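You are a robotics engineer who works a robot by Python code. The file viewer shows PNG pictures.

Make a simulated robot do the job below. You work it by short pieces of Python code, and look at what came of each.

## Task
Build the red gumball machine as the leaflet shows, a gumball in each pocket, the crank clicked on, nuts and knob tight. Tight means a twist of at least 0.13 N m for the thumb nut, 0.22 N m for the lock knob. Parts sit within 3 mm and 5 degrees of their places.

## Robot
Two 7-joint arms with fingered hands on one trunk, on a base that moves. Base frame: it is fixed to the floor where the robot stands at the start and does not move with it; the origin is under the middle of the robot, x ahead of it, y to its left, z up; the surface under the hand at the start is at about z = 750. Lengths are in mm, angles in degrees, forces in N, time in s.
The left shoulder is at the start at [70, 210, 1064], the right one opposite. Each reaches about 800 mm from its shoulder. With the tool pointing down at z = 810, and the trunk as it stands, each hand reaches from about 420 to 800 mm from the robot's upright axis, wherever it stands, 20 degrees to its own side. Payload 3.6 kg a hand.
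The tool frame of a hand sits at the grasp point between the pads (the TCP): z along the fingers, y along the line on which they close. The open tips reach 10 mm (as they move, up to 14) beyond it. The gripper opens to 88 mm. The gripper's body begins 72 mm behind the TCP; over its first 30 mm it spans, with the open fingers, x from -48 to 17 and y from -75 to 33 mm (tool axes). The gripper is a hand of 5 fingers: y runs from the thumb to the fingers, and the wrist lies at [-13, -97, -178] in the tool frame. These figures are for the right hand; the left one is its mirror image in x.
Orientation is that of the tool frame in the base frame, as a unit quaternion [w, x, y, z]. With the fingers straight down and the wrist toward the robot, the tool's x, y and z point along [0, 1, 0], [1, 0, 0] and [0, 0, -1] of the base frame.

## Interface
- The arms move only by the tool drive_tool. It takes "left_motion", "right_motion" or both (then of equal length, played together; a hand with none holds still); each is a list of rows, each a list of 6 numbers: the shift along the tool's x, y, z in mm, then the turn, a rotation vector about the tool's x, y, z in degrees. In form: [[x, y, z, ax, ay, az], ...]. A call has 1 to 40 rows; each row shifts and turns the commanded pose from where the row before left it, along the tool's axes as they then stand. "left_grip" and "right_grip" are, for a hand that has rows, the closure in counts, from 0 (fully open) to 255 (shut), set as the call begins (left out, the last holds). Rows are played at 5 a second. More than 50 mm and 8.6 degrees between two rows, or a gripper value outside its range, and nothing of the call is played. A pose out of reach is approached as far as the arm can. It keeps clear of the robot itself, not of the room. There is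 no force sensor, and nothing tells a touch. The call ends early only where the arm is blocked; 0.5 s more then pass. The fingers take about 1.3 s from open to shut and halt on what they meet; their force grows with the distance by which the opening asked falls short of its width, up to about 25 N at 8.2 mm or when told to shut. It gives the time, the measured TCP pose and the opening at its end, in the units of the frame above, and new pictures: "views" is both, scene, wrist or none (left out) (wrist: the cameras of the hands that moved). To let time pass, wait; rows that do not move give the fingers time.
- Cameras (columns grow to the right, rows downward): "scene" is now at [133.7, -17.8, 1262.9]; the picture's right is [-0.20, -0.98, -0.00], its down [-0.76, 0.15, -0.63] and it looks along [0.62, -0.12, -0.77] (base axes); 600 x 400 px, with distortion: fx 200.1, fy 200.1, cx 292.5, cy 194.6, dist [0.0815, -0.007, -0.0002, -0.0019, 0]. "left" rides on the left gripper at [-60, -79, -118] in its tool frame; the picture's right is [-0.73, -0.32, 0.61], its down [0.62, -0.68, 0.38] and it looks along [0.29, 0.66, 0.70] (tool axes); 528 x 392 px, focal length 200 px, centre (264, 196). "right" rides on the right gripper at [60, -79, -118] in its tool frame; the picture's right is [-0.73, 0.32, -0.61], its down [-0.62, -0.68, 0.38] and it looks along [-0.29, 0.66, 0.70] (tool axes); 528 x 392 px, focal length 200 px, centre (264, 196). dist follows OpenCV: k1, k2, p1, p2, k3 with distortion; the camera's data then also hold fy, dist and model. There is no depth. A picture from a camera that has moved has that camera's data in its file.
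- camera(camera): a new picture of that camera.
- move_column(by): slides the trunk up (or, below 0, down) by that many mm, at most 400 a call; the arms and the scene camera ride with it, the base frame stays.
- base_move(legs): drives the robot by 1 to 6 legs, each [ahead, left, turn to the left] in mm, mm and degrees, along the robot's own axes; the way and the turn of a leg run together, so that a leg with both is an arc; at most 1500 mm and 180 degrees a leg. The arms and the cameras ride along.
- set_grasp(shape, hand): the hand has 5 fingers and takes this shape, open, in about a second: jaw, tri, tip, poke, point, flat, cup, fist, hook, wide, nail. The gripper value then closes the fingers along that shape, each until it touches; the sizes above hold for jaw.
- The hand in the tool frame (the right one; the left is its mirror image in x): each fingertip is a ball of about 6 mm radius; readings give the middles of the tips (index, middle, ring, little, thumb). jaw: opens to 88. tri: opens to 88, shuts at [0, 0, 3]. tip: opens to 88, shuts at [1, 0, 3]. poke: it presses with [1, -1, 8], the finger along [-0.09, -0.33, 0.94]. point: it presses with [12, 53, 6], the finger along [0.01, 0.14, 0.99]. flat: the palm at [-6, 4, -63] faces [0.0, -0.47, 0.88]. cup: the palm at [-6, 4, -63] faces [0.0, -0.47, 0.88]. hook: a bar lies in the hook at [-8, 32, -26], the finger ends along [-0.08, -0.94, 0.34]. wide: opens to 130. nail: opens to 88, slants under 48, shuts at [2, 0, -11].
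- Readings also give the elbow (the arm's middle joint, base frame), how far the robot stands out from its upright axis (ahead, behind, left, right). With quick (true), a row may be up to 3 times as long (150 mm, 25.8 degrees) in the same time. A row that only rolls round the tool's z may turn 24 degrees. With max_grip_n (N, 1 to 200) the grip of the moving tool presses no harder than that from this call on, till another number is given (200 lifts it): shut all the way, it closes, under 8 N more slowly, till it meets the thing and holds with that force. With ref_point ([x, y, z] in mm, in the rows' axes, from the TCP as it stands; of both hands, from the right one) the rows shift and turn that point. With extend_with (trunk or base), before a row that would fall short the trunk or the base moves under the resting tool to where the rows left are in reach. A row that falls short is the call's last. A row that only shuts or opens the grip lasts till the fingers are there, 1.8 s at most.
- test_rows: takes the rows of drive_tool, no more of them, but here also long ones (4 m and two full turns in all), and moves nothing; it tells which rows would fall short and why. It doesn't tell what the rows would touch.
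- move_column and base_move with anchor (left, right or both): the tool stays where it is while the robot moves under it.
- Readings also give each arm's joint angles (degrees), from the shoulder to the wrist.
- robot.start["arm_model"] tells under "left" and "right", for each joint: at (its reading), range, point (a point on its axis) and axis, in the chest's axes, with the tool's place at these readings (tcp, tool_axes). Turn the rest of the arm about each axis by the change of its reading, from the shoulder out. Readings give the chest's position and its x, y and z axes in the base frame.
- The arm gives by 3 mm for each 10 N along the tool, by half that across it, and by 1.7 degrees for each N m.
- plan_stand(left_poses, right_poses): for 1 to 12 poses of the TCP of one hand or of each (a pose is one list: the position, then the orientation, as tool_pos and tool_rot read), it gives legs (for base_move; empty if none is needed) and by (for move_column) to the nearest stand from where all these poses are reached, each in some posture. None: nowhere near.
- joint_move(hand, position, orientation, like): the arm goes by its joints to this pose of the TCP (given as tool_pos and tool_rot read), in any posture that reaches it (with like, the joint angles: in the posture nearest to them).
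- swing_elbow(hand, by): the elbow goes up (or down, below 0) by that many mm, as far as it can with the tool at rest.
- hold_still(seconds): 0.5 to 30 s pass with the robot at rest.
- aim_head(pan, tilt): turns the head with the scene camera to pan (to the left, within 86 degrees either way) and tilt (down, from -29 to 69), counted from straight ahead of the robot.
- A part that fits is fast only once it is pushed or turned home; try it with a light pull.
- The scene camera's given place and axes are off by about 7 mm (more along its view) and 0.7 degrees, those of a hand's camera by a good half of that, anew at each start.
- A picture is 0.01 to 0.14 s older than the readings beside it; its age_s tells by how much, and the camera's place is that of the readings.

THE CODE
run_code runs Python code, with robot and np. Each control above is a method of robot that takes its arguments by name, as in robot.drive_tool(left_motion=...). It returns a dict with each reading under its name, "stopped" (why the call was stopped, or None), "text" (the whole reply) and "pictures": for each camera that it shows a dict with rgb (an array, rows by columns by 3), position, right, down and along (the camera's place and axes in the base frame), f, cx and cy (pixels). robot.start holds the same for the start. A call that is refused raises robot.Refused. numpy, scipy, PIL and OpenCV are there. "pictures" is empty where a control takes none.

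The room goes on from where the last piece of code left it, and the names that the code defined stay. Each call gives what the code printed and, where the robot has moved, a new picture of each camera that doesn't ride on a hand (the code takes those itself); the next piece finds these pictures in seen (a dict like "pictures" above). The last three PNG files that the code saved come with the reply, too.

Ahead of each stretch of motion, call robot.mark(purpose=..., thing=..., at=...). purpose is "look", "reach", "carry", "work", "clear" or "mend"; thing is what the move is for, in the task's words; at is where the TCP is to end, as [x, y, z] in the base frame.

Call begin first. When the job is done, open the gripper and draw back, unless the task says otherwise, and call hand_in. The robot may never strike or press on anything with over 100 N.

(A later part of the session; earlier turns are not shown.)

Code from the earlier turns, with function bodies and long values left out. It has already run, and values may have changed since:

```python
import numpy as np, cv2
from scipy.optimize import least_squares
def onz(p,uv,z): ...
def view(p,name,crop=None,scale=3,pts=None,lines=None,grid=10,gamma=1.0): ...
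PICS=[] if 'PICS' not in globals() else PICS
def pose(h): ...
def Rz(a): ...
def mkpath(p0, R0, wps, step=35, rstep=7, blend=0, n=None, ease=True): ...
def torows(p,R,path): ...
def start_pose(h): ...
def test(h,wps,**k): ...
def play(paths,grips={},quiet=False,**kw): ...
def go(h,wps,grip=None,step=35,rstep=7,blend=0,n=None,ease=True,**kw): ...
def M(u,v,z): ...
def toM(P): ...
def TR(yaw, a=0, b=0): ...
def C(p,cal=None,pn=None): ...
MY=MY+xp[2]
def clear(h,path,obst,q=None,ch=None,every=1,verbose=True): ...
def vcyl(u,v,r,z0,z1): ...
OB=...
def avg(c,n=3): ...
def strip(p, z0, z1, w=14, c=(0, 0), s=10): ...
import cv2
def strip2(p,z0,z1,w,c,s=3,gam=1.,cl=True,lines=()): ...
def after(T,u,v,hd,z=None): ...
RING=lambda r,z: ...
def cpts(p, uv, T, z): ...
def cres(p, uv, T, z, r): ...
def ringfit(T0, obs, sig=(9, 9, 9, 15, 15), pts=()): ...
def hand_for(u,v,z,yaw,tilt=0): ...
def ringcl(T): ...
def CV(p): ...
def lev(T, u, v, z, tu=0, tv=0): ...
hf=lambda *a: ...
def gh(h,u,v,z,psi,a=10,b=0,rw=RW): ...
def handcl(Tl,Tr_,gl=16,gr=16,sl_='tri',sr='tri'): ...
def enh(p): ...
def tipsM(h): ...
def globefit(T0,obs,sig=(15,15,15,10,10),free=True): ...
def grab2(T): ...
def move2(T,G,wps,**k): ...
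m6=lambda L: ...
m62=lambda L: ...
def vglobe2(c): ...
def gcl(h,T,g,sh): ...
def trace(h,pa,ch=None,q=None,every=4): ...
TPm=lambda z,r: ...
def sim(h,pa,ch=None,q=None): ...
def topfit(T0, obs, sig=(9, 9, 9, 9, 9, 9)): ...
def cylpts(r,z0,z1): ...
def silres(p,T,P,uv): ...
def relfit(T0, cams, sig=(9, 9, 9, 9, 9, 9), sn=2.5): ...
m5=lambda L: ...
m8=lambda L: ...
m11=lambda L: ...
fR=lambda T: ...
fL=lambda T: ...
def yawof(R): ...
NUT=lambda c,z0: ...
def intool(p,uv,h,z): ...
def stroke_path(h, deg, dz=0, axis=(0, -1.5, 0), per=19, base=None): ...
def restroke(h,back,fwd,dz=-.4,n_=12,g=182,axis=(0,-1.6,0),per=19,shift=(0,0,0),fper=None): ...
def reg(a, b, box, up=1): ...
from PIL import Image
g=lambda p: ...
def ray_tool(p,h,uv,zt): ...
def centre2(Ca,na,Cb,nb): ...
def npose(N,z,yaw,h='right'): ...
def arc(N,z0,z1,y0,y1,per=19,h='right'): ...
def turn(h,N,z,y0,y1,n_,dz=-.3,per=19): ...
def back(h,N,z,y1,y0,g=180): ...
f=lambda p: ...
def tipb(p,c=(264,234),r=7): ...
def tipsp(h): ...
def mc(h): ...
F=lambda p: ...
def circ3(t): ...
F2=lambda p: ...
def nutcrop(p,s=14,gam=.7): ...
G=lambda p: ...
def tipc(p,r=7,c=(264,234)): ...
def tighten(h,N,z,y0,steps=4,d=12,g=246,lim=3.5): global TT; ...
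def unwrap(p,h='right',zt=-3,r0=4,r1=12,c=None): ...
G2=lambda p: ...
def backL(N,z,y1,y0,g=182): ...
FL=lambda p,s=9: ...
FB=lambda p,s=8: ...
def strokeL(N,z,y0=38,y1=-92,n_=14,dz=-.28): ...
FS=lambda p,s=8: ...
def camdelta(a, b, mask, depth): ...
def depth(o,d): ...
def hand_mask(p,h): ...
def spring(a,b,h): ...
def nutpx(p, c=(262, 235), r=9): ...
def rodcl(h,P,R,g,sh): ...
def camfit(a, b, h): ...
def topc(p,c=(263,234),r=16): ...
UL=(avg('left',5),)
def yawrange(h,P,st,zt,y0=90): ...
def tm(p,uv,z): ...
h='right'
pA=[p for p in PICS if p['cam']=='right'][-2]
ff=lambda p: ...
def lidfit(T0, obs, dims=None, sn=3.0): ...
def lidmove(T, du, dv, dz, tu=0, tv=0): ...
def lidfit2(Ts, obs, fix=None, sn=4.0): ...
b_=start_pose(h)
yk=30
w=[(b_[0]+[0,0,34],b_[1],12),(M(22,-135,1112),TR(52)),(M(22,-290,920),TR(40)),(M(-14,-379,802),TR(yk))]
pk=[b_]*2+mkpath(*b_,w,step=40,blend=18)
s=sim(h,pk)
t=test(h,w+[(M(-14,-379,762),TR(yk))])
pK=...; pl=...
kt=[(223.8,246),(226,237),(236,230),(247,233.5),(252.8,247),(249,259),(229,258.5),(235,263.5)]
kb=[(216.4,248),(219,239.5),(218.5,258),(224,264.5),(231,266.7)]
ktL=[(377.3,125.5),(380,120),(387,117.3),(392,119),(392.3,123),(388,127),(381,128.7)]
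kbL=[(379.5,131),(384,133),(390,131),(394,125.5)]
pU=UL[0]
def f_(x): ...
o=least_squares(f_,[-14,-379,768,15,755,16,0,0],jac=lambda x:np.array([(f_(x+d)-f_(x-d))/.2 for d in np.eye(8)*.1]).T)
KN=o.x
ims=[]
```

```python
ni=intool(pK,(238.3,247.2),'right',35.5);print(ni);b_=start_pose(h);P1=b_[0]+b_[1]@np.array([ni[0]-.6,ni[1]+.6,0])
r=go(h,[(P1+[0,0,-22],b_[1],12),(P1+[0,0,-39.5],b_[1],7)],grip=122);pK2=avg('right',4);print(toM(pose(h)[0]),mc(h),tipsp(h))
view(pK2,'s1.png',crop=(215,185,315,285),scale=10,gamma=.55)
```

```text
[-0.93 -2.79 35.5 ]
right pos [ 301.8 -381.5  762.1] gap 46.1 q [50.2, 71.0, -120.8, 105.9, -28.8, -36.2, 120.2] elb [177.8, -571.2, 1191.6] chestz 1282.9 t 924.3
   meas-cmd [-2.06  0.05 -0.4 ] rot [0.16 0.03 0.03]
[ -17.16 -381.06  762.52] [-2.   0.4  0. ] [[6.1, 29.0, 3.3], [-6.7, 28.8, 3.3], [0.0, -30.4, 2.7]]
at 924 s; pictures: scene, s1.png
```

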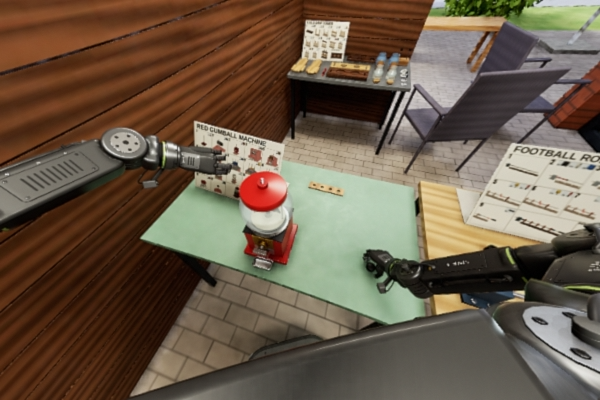

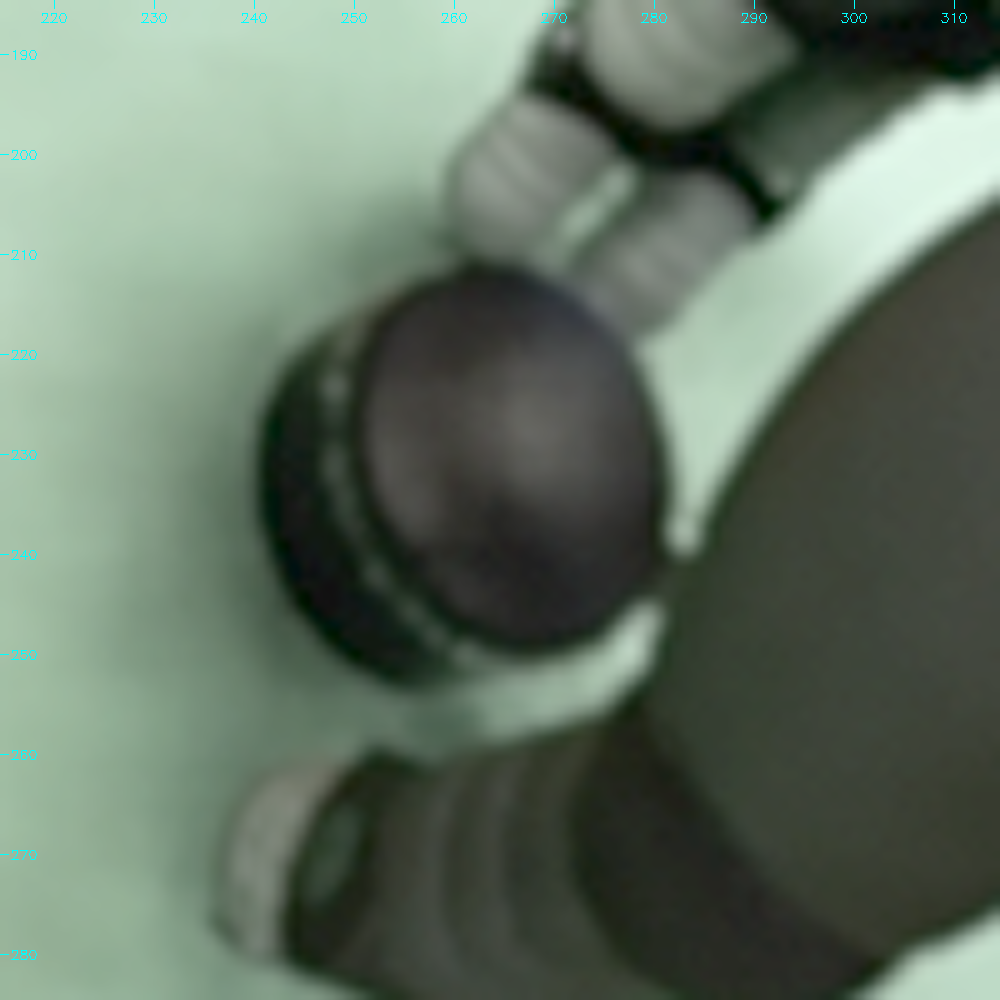

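```python
import inspect
pK3=avg('right',3)
print(toM(pose('right')[0]).round(1),yawof(pose('right')[1]),toM(start_pose('right')[0]).round(1),tipsp('right'))
view(pK3,'k3.png',crop=(200,160,340,290),scale=6,gamma=.6)
print(intool(pK3,(265.5,230.3),'right',-4.5))
print(OB)
```

```text
[ -17.2 -381.1  762.5] 30.041025578628435 [ -15.1 -381.4  762.5] [[6.1, 29.0, 3.3], [-6.7, 28.8, 3.3], [0.0, -30.4, 2.7]]
[ 1.36  0.42 -4.5 ]
{'rod': <function vcyl.<locals>.<lambda> at 0x7fbdd2ffefc0>, 'leaf': <function leafd at 0x7fbdd32c7920>, 'globe': <function vcyl.<locals>.<lambda> at 0x7fbdd2ffc900>, 'hop': <function vbox.<locals>.<lambda> at 0x7fbdd33471a0>, 'sleeve': <function vcyl.<locals>.<lambda> at 0x7fbdd31fb920>, 'body': <function vbox.<locals>.<lambda> at 0x7fbdd32f3c40>, 'lid': <function vcyl.<locals>.<lambda> at 0x7fbdd32f3ec0>, 'wall': <function <lambda> at 0x7fbdd33142c0>, 'table': <function vbox.<locals>.<lambda> at 0x7fbdd3315940>, 'crank': <function vbox.<locals>.<lambda> at 0x7fbdd31cc860>, 'stub': <function <lambda> at 0x7fbdd32f1b20>, 'tab2': <function <lambda> at 0x7fbdd32f14e0>, 'block': <function vbox.<locals>.<lambda> at 0x7fbdd32f1440>, 'cup': <function vcyl.<locals>.<lambda> at 0x7fbdd31fae80>, 'rodL': <function vcyl.<locals>.<lambda> at 0x7fbdd3347600>, 'rodR': <function vcyl.<locals>.<lambda> at 0x7fbdd3347560>, 'globe2': <function globed at 0x7fbdd3314220>, 'top': <function vcyl.<locals>.<lambda> at 0x7fbdd31cde40>, 'nutR': <function vcyl.<locals>.<lambda> at 0x7fbdd31cc720>, 'gus': <function vbox.<locals>.<lambda> at 0x7fbdd2f640e0>, 'nutL': <function vcyl.<locals>.<lambda> at 0x7fbdd31ce700>, 'lid2': <function vcyl.<locals>.<lambda> at 0x7fbdd32c6980>, 'hub2': <function vcyl.<locals>.<lambda> at 0x7fbdd2ffee80>}
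at 924 s; pictures: k3.png
```

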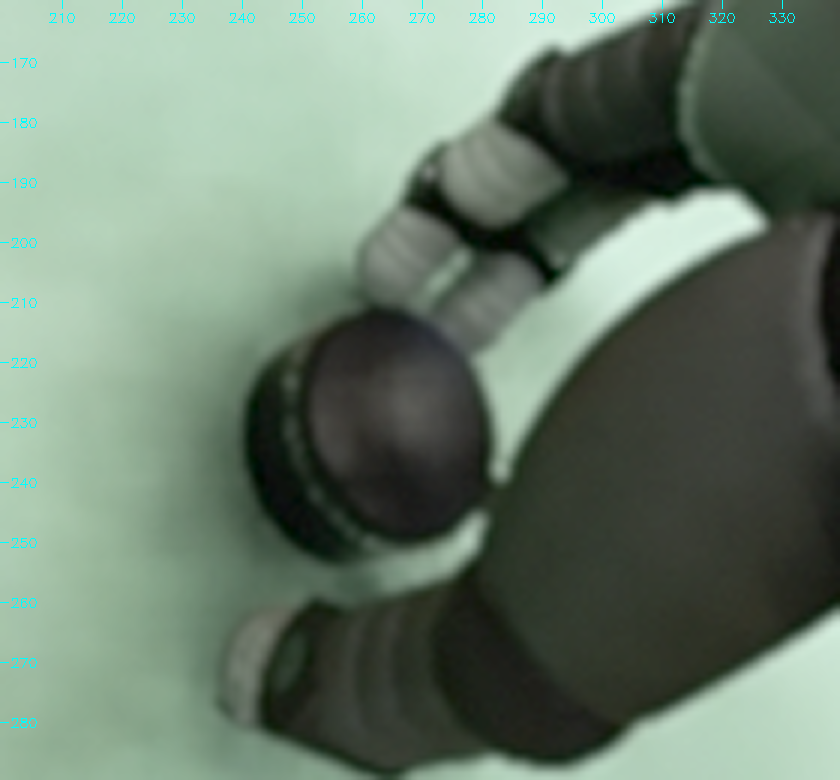

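```python
robot.mark(purpose='reach',thing='lock knob',at=pose('right')[0].tolist())
b_=start_pose('right')
r=play({'right':[b_]*3},{'right':255},max_grip_n=10)
print(tipsp('right'),circ3(tipsp('right')),mc('right'))
pK4=avg('right',3)
view(pK4,'k4.png',crop=(200,160,340,290),scale=6,gamma=.6)
```

```text
right pos [ 301.6 -381.7  761.8] gap 23.1 q [50.2, 70.9, -120.8, 105.8, -28.8, -36.2, 120.2] elb [177.8, -571.2, 1191.6] chestz 1282.9 t 926.5
   meas-cmd [-2.26 -0.15 -0.7 ] rot [ 0.09 -0.07  0.03]
[[6.8, 17.1, 3.3], [-8.6, 16.5, 3.0], [0.2, -18.9, 2.6]] (array([-0.2, -0.2]), 18.7) [-2.2 -0.6 -0.7]
at 927 s; pictures: scene, k4.png
```

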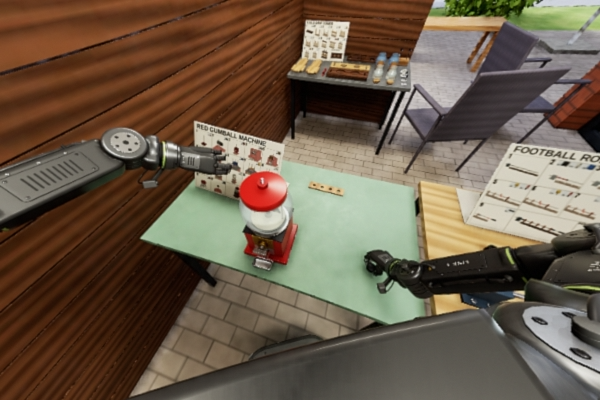

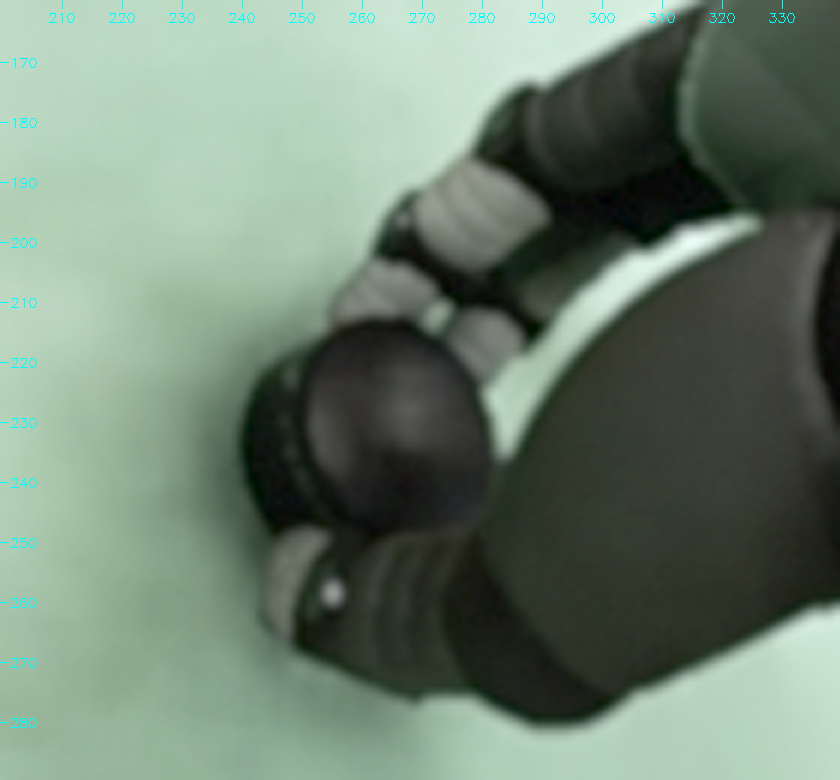

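```python
AX=np.array([-.2,-.2,0])
p0,R0=start_pose('right')
lift=[(p0+[0,0,8*k],R0) for k in (1,2)]
wps=[(M(-10,-375,810),TR(30)),(M(22,-290,920),TR(40)),(M(22,-150,1115),TR(55)),(M(5,-50,1140),TR(57)),npose(M(-1,-2,0),1126,57)]
pa=lift+mkpath(lift[-1][0],R0,wps,step=35,blend=40)
print(len(pa));print(sim('right',pa)[:3])
print([toM(x[0]).round().tolist() for x in pa])
print(robot.test_rows(right_motion=torows(p0,R0,pa))['text'])
print(clear('right',pa,{k:OB[k] for k in('leaf','globe','lid2','hub2','rod','stub','tab2','block','wall')}))
```

```text
20
(11, np.float64(0.2), 11)
[[-15.0, -381.0, 770.0], [-15.0, -381.0, 778.0], [-13.0, -379.0, 790.0], [-9.0, -371.0, 813.0], [0.0, -348.0, 845.0], [8.0, -328.0, 871.0], [15.0, -307.0, 898.0], [20.0, -286.0, 925.0], [22.0, -266.0, 953.0], [22.0, -246.0, 981.0], [22.0, -226.0, 1009.0], [22.0, -206.0, 1037.0], [22.0, -186.0, 1066.0], [22.0, -165.0, 1093.0], [20.0, -140.0, 1113.0], [15.0, -109.0, 1125.0], [9.0, -74.0, 1134.0], [4.0, -40.0, 1136.0], [0.0, -13.0, 1129.0], [-1.0, -2.0, 1126.0]]
every row is in reach
right fingertips at the last pose, as now bent (base frame): [[393.0, 6.0, 1122.0], [404.0, -5.0, 1122.0], [397.0, -30.0, 1178.0], [403.0, -37.0, 1182.0], [373.0, -25.0, 1123.0]]
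right rows 20 ikerr 0.2 {'leaf': (248, 19, 'hand2'), 'globe': (74, 13, 'hand0'), 'lid2': (36, 19, 'hand3'), 'hub2': (28, 19, 'hand3'), 'rod': (24, 18, 'hand0'), 'stub': (121, 0, 'hand10'), 'tab2': (123, 0, 'hand10'), 'block': (147, 0, 'fore'), 'wall': (508, 19, 'hand0')} q [ 106   31 -105  111   69  -56   59]
[ 106.33   30.72 -105.1   111.12   69.1   -55.94   59.19]
at 927 s; pictures: scene
```

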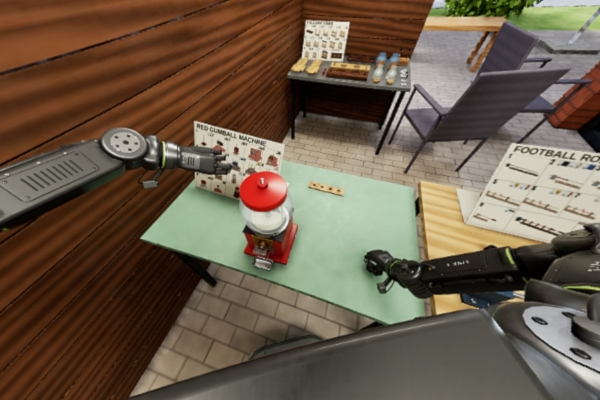

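```python
robot.mark(purpose='carry',thing='lock knob',at=M(-1,-2,1107).tolist())
r=play({'right':pa})
print(tipsp('right'),circ3(tipsp('right')),mc('right'))
pl=avg('left',4);pr=avg('right',4)
from PIL import Image
a=strip(pl,1085,1140,w=24,c=(-1,-2.5),s=10);b=strip(pr,1085,1140,w=24,c=(-1,-2.5),s=10)
Image.fromarray(np.hstack([a,b])).save('s.png')
view(pr,'k5.png',crop=(180,160,340,300),scale=5,gamma=.6)
```

```text
right pos [ 385.7  -11.2 1125.8] gap 23.6 q [105.7, 31.2, -104.2, 112.3, 67.9, -57.0, 60.2] elb [316.7, -379.5, 1353.9] chestz 1283.4 t 931.9
   meas-cmd [-2.16 -0.21 -0.2 ] rot [ 0.32 -0.13 -0.29]
[[6.8, 17.1, 3.3], [-7.8, 15.8, 3.3], [0.2, -18.9, 2.6]] (array([ 1. , -0.4]), 18.5) [-2.1 -0.6 -0.2]
left right of the strip = [-0.92 -0.39  0.  ] x=0 at px 240
right right of the strip = [ 0.33 -0.95  0.  ] x=0 at px 240
at 932 s; pictures: scene, s.png, k5.png
```

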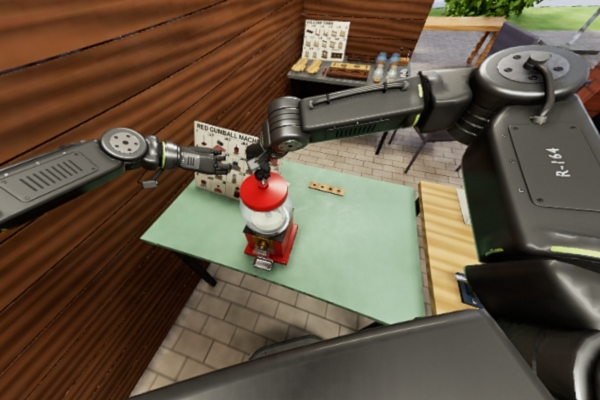

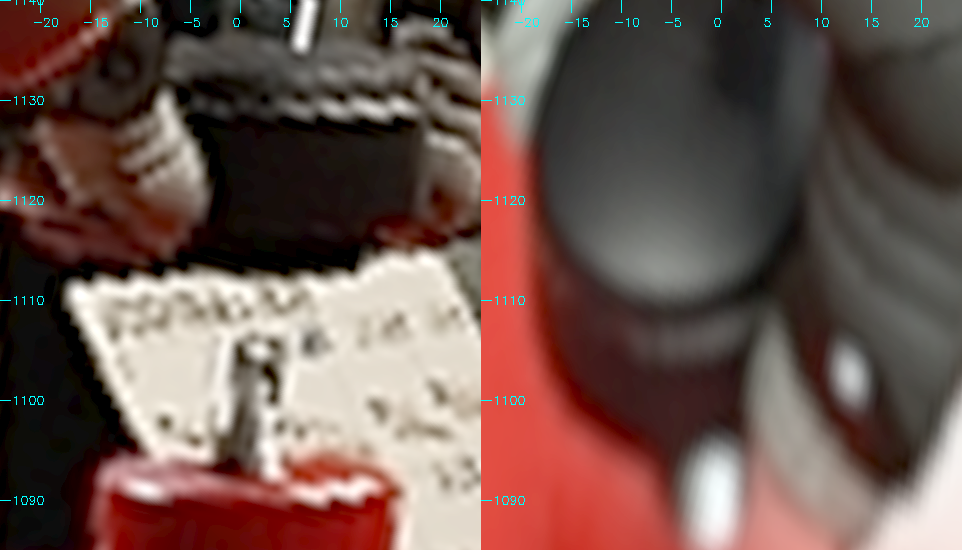

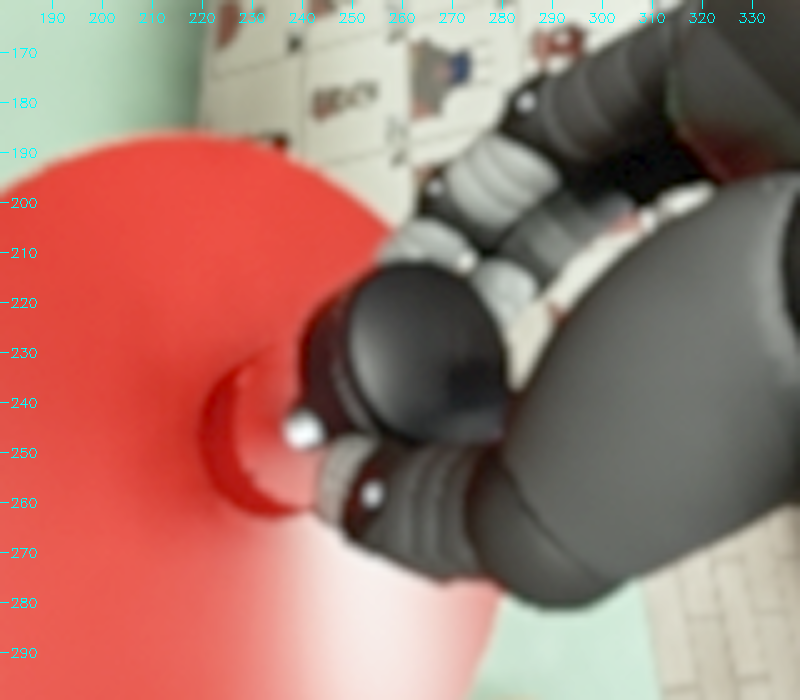

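```python
pl=avg('left',10);pr=avg('right',8)
a=strip(pl,1085,1145,w=28,c=(-1,-2.5),s=12)
a2=(255*np.clip(a/110.,0,1)**.8).astype(np.uint8)
Image.fromarray(np.hstack([a,a2])).save('s.png')
b=strip(pr,1065,1150,w=28,c=(-1,-2.5),s=9)
b2=(255*np.clip(b/130.,0,1)**.8).astype(np.uint8)
Image.fromarray(np.hstack([b,b2])).save('s2.png')
view(pl,'l.png',scale=2,gamma=.5)
```

```text
left right of the strip = [-0.92 -0.39  0.  ] x=0 at px 336
right right of the strip = [ 0.33 -0.95  0.  ] x=0 at px 252
at 932 s; pictures: s.png, s2.png, l.png
```

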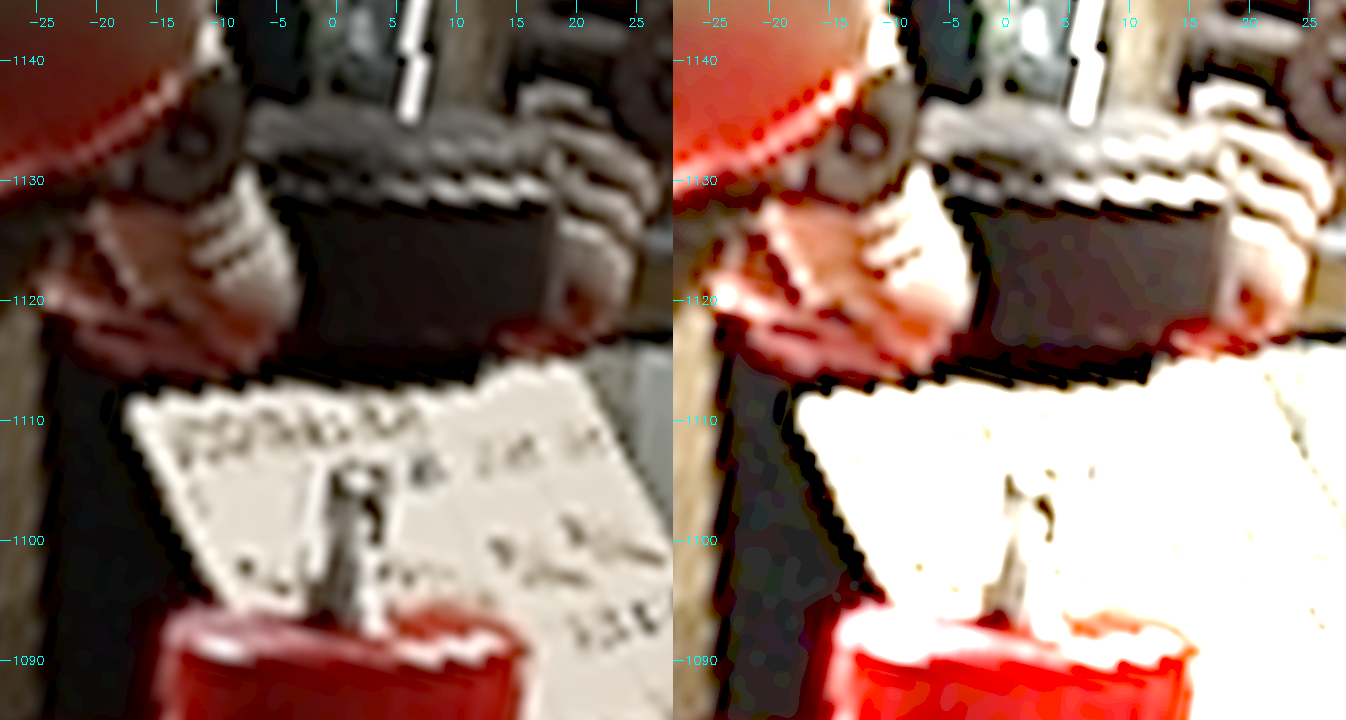

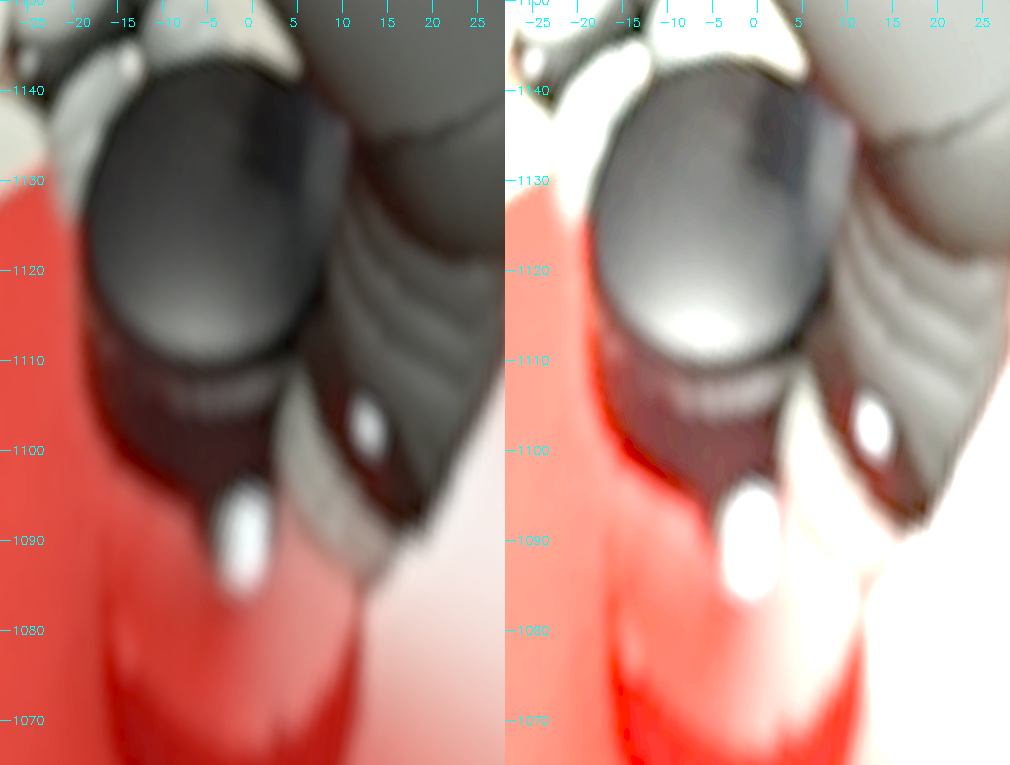

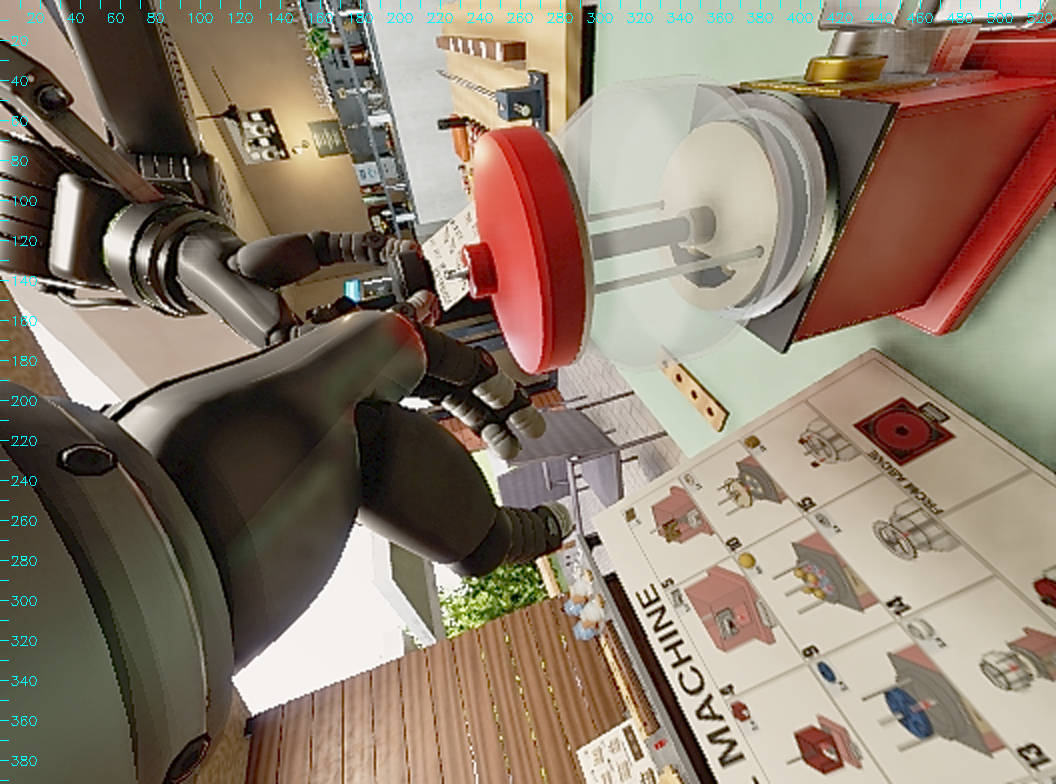

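```python
N=M(1.0,-3.3,0)
r=play({'right':[npose(N,1124,57),npose(N,1122,57)]})
def two(z0=1080,z1=1140,w=24):
    global pl,pr
    pl=avg('left',8);pr=avg('right',6)
    a=strip(pl,z0,z1,w=w,c=(-1,-2.5),s=11);b=strip(pr,z0-10,z1-10,w=w,c=(-1,-2.5),s=11)
    f=lambda x:(255*np.clip(x/190.,0,1)**.85).astype(np.uint8)
    Image.fromarray(np.hstack([f(a),f(b)])).save('s.png')
    print(tipsp('right'),circ3(tipsp('right')),mc('right'))
two()
```

```text
right pos [ 387.7  -13.6 1121.5] gap 23.1 q [105.2, 31.7, -104.4, 112.3, 67.4, -56.6, 60.0] elb [313.1, -381.6, 1349.0] chestz 1283.4 t 932.8
   meas-cmd [-1.88 -0.97 -0.5 ] rot [ 0.32 -0.13 -0.29]
left right of the strip = [-0.92 -0.39  0.  ] x=0 at px 264
right right of the strip = [ 0.36 -0.93  0.  ] x=0 at px 264
[[6.8, 17.1, 3.3], [-7.8, 15.8, 3.3], [-0.9, -20.0, 1.7]] (array([ 1.1, -1.1]), 19.0) [-1.7 -0.6 -0.4]
at 933 s; pictures: scene, s.png
```

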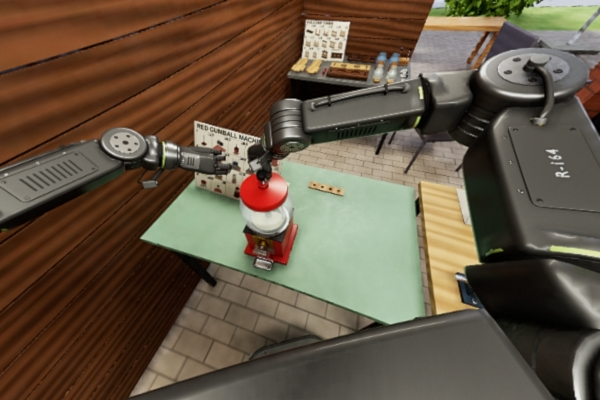

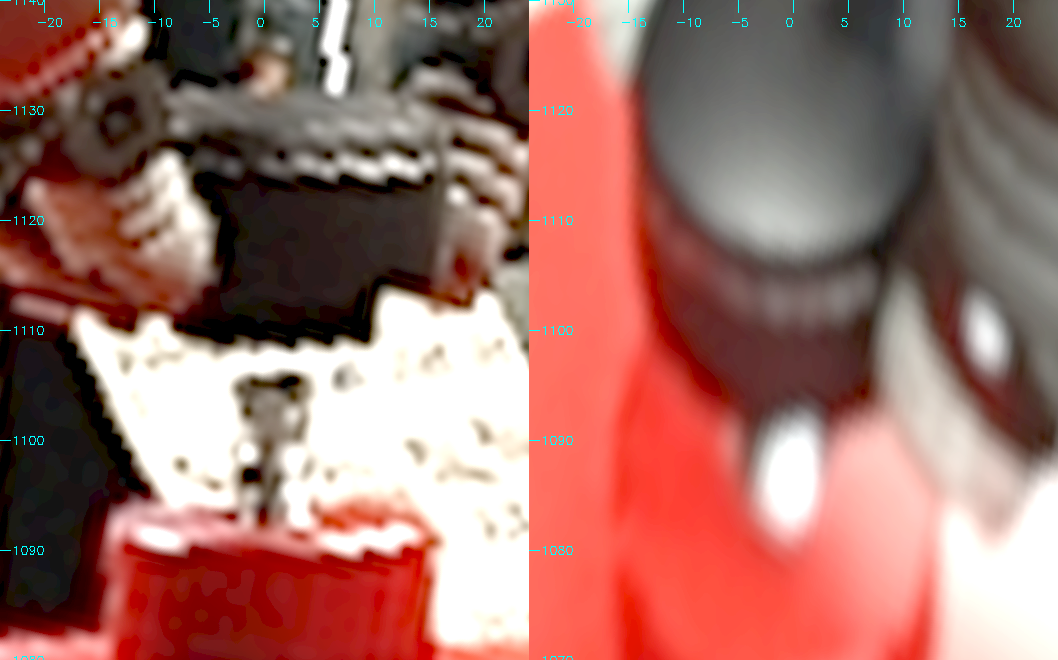

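```python
N=M(.85,-2.8,0)
r=play({'right':[npose(N,z,57) for z in (1120.5,1119,1117.5,1116,1114.5)]})
two()
```

```text
right pos [ 387.3  -11.6 1113.3] gap 23.1 q [104.2, 31.4, -104.8, 112.3, 66.0, -56.3, 60.8] elb [316.1, -380.8, 1345.5] chestz 1283.4 t 934.2
   meas-cmd [-2.23  0.52 -1.2 ] rot [ 0.32 -0.13 -0.29]
left right of the strip = [-0.92 -0.39  0.  ] x=0 at px 264
right right of the strip = [ 0.33 -0.94  0.  ] x=0 at px 264
[[6.8, 17.1, 3.3], [-7.8, 15.8, 3.3], [-0.5, -19.0, 1.7]] (array([ 1. , -0.5]), 18.5) [-2.4  1.3 -1.3]
at 934 s; pictures: scene, s.png
```

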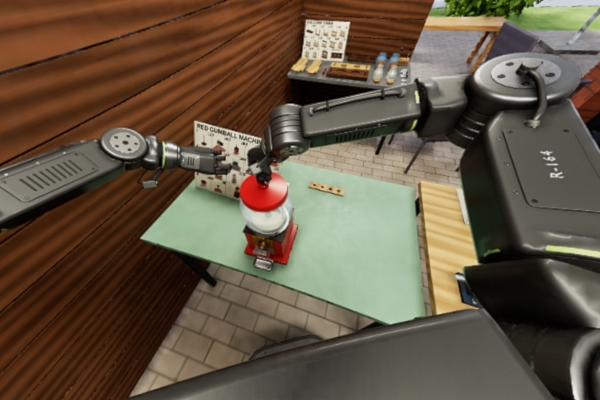

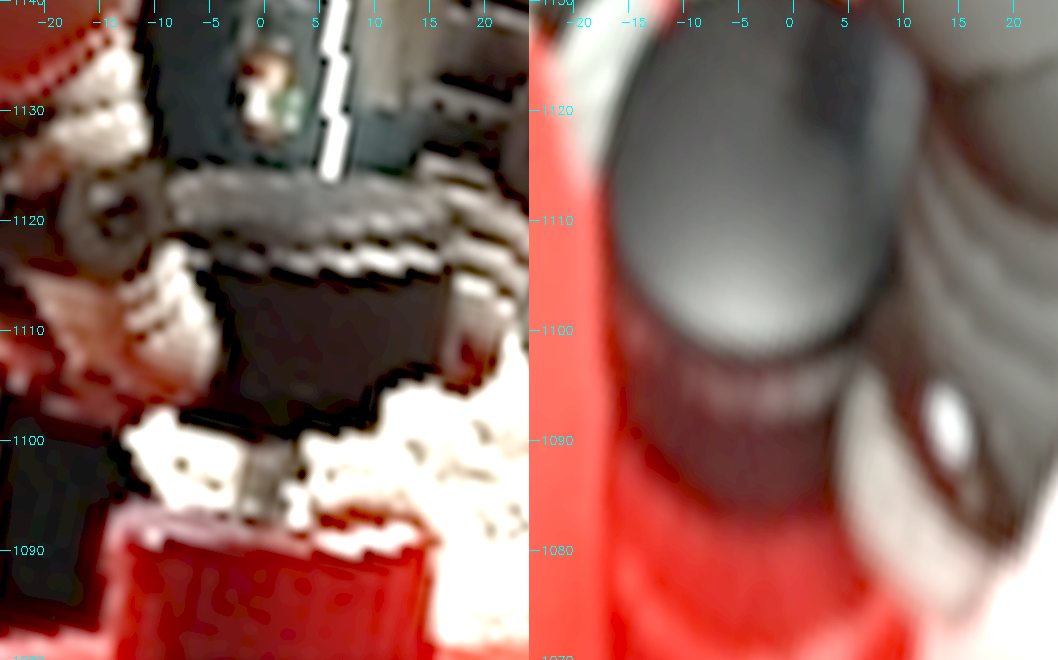

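```python
pl0=pl;pr0=pr
r=play({'right':[npose(N,z,57) for z in (1113,1111.5,1110)]})
two()
```

```text
right pos [ 388.4  -13.5 1111. ] gap 23.3 q [103.9, 31.5, -104.9, 112.4, 65.4, -56.2, 60.9] elb [318.4, -378.9, 1342.9] chestz 1283.4 t 934.9
   meas-cmd [-1.13 -1.38  1.  ] rot [ 0.32 -0.13 -0.29]
left right of the strip = [-0.92 -0.39  0.  ] x=0 at px 264
right right of the strip = [ 0.34 -0.94  0.  ] x=0 at px 264
[[6.8, 17.1, 3.3], [-7.8, 15.8, 3.3], [-0.5, -19.0, 1.7]] (array([ 1. , -0.5]), 18.5) [-2.1  0.7  0.9]
at 935 s; pictures: scene, s.png
```

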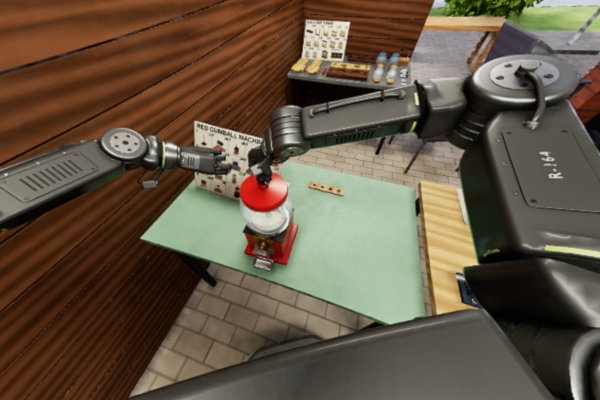

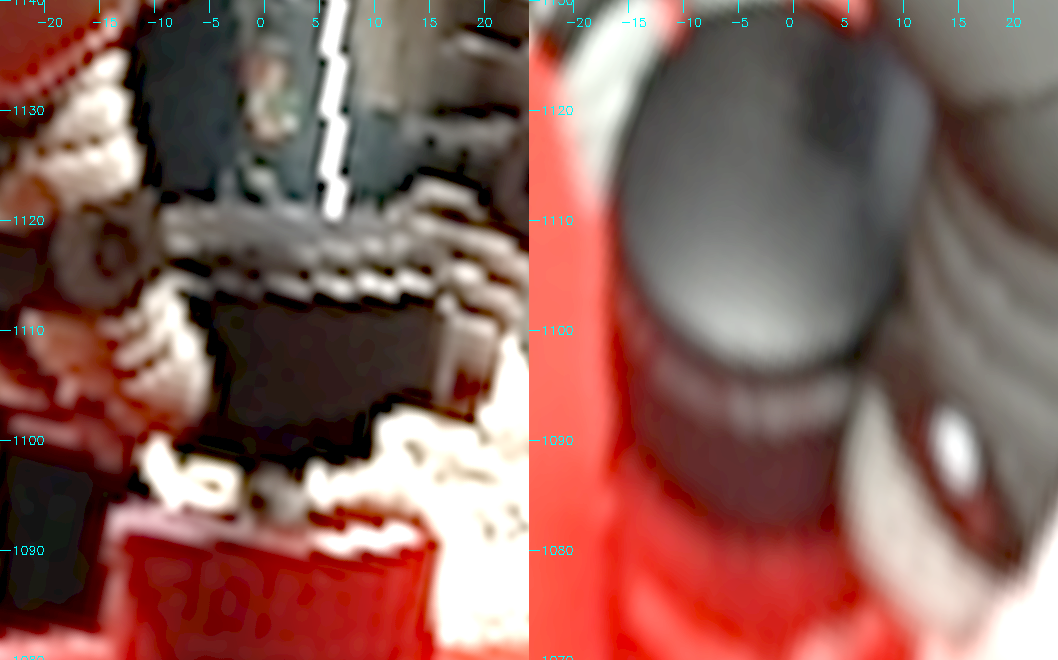

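```python
pl0=pl;pr0=pr
r=play({'right':[npose(N,z,57) for z in (1108.5,)]})
two()
a=strip(pl0,1085,1125,w=24,c=(-1,-2.5),s=12);b=strip(pl,1085,1125,w=24,c=(-1,-2.5),s=12)
Image.fromarray(np.hstack([a,b])).save('s2.png')
print(spring(pr0,pr,'right'))
```

```text
right pos [ 388.5  -13.4 1110.8] gap 23.3 q [103.8, 31.5, -104.9, 112.3, 65.4, -56.1, 60.9] elb [315.2, -382.8, 1341.6] chestz 1283.4 t 935.2
   meas-cmd [-1.03 -1.28  2.3 ] rot [ 0.32 -0.13 -0.29]
left right of the strip = [-0.92 -0.39  0.  ] x=0 at px 264
right right of the strip = [ 0.34 -0.94  0.  ] x=0 at px 264
[[6.8, 17.1, 3.3], [-7.8, 15.8, 3.3], [-0.5, -19.0, 1.7]] (array([ 1. , -0.5]), 18.5) [-2.   0.6  2.2]
left right of the strip = [-0.92 -0.39  0.  ] x=0 at px 288
left right of the strip = [-0.92 -0.39  0.  ] x=0 at px 288
{'rot_tool': array([-0.03,  0.01,  0.01]), 'tcp_tool': array([-0.1 ,  0.34,  0.32]), 'sd': array([0.01, 0.01, 0.01]), 'n': 502}
at 935 s; pictures: scene, s.png, s2.png
```

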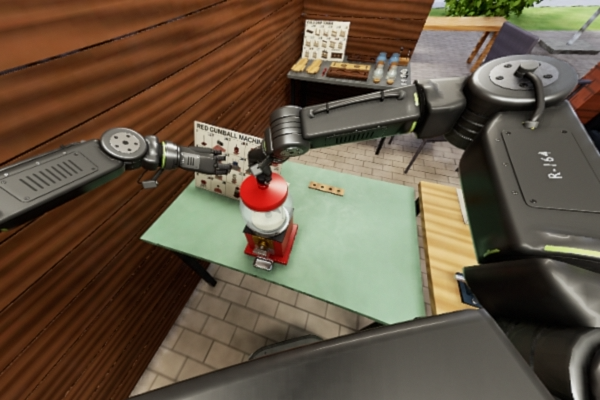

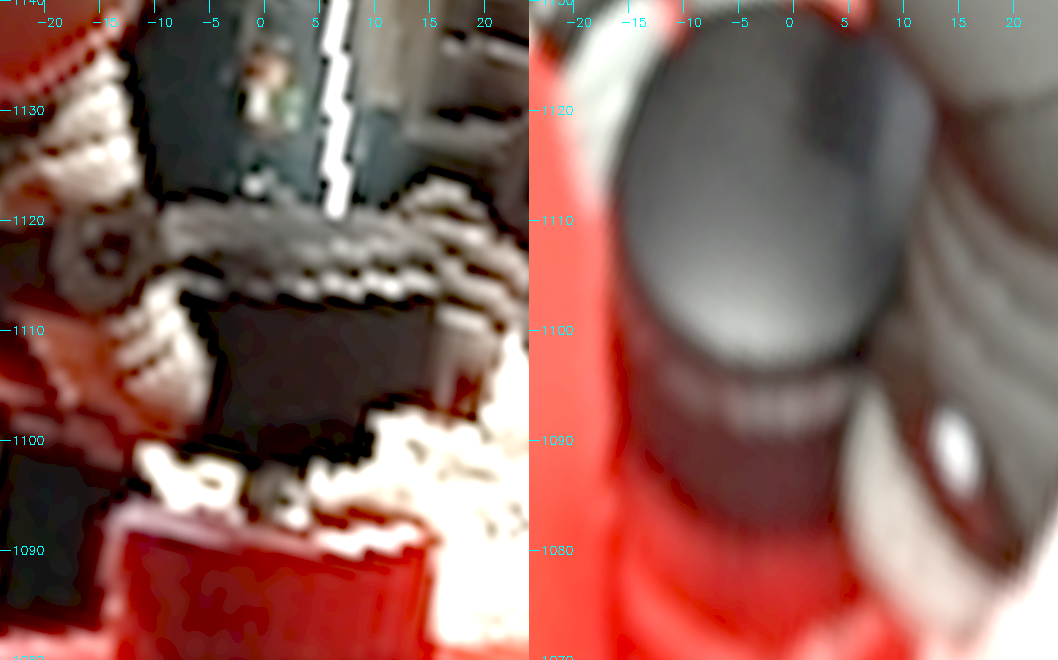

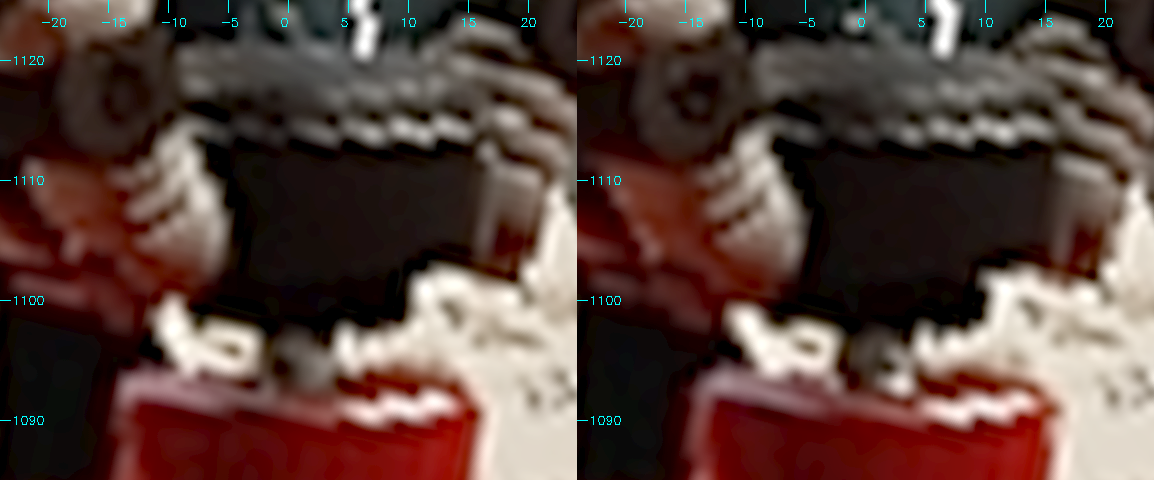

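```python
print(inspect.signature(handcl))
p0,R0=start_pose('right')
for y1 in (-40,-55,-70,-85):
    pa=[npose(N,1109.5,57)]+arc(N,1109.5,1109.2,57,y1,19)
    s=sim('right',pa);print(y1,s[:3],s[3][-1].round(),robot.test_rows(right_motion=torows(p0,R0,pa))['text'].split('\n')[0])
for y1 in (140,155,170,185):
    pa=[npose(N,1109.5,57)]+arc(N,1109.5,1109.2,57,y1,19)
    s=sim('right',pa);print(y1,s[:3],s[3][-1].round(),robot.test_rows(right_motion=torows(p0,R0,pa))['text'].split('\n')[0])
print(robot.start['arm_model']['right'].keys() if isinstance(robot.start['arm_model']['right'],dict) else '')
print([j['range'] for j in robot.start['arm_model']['right']['joints']])
```

```text
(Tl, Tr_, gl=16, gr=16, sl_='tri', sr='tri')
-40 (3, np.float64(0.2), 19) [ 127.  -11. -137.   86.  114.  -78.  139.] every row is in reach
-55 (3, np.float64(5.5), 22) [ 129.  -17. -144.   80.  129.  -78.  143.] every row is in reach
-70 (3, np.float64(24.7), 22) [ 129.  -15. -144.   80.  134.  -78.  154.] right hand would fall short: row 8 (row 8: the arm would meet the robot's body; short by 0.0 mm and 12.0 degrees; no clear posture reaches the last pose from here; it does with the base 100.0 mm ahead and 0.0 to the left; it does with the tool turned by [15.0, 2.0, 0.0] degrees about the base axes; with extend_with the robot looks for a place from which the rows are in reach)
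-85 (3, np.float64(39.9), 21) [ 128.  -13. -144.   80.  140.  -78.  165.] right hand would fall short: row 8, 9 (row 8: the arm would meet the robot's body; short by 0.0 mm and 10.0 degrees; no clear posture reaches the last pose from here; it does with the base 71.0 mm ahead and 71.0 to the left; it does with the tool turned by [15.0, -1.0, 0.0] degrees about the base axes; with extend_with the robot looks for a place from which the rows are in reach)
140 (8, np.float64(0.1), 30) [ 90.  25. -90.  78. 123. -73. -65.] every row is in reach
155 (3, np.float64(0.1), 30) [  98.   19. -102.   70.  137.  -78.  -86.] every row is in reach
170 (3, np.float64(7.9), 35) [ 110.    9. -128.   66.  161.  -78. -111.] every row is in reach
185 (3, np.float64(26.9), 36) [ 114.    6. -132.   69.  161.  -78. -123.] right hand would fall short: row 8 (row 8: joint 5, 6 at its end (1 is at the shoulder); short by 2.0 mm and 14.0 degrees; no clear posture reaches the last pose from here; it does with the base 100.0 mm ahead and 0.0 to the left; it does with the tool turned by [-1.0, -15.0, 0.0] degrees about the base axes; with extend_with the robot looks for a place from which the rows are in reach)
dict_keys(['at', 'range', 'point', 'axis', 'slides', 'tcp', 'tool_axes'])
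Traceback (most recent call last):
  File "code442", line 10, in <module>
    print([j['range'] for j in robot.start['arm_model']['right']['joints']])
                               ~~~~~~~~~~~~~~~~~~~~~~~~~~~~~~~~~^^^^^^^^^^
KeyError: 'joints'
at 935 s; pictures: scene
```

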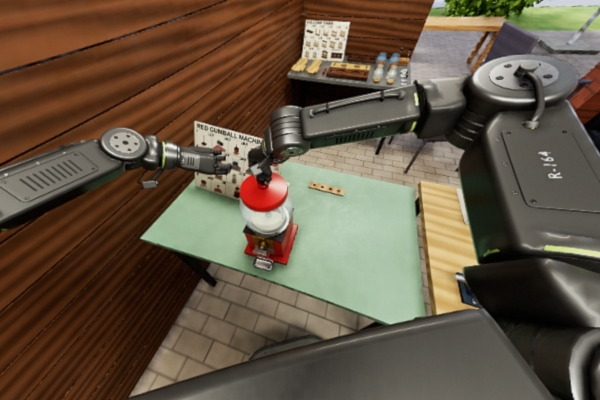

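```python
print(robot.start['arm_model']['right']['range'])
for y in (150,100,50,0,-20,-35):
    print(y,handcl(pose('left'),npose(N,1109,y)))
AX=np.array([.3,-.4,0])
print(toM(start_pose('right')[0]),toM(npose(N,1109.5,57)[0]))
```

```text
[[-66.0, 170.0], [-23.0, 147.0], [-147.0, 147.0], [2.0, 144.0], [-164.0, 164.0], [-81.0, 81.0], [-172.0, 172.0]]
150 56.3
100 64.8
50 66.5
0 62.3
-20 35.9
-35 25.0
[   0.79   -2.52 1108.5 ] [   1.32   -2.63 1109.5 ]
at 935 s; pictures: none, as the robot has not moved
```

```python
N=M(.3,-2.7,0)
robot.mark(purpose='work',thing='lock knob',at=M(0,-3,1105).tolist())
pl0=pl;pr0=pr
r=play({'right':[npose(N,1109.3,52)]+arc(N,1109.3,1109.2,52,-30,17)})
two()
a=strip(pl0,1085,1125,w=24,c=(-1,-2.5),s=12);b=strip(pl,1085,1125,w=24,c=(-1,-2.5),s=12)
Image.fromarray(np.hstack([a,b])).save('s2.png')
```

```text
right pos [ 386.6  -13.9 1108.4] gap 24.0 q [123.6, -3.9, -128.6, 92.1, 100.7, -80.7, 138.1] elb [261.5, -210.7, 1441.5] chestz 1284.5 t 937.0
   meas-cmd [-2.52 -1.21 -0.8 ] rot [ 0.15 -0.06  0.45]
left right of the strip = [-0.92 -0.39  0.  ] x=0 at px 264
right right of the strip = [-0.91 -0.41  0.  ] x=0 at px 264
[[7.5, 15.6, 2.4], [-7.8, 15.8, 3.3], [-2.1, -19.7, 1.9]] (array([-0.4, -1.2]), 18.6) [-1.3 -0.8  0.6]
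left right of the strip = [-0.92 -0.39  0.  ] x=0 at px 288
left right of the strip = [-0.92 -0.39  0.  ] x=0 at px 288
at 937 s; pictures: scene, s.png, s2.png
```

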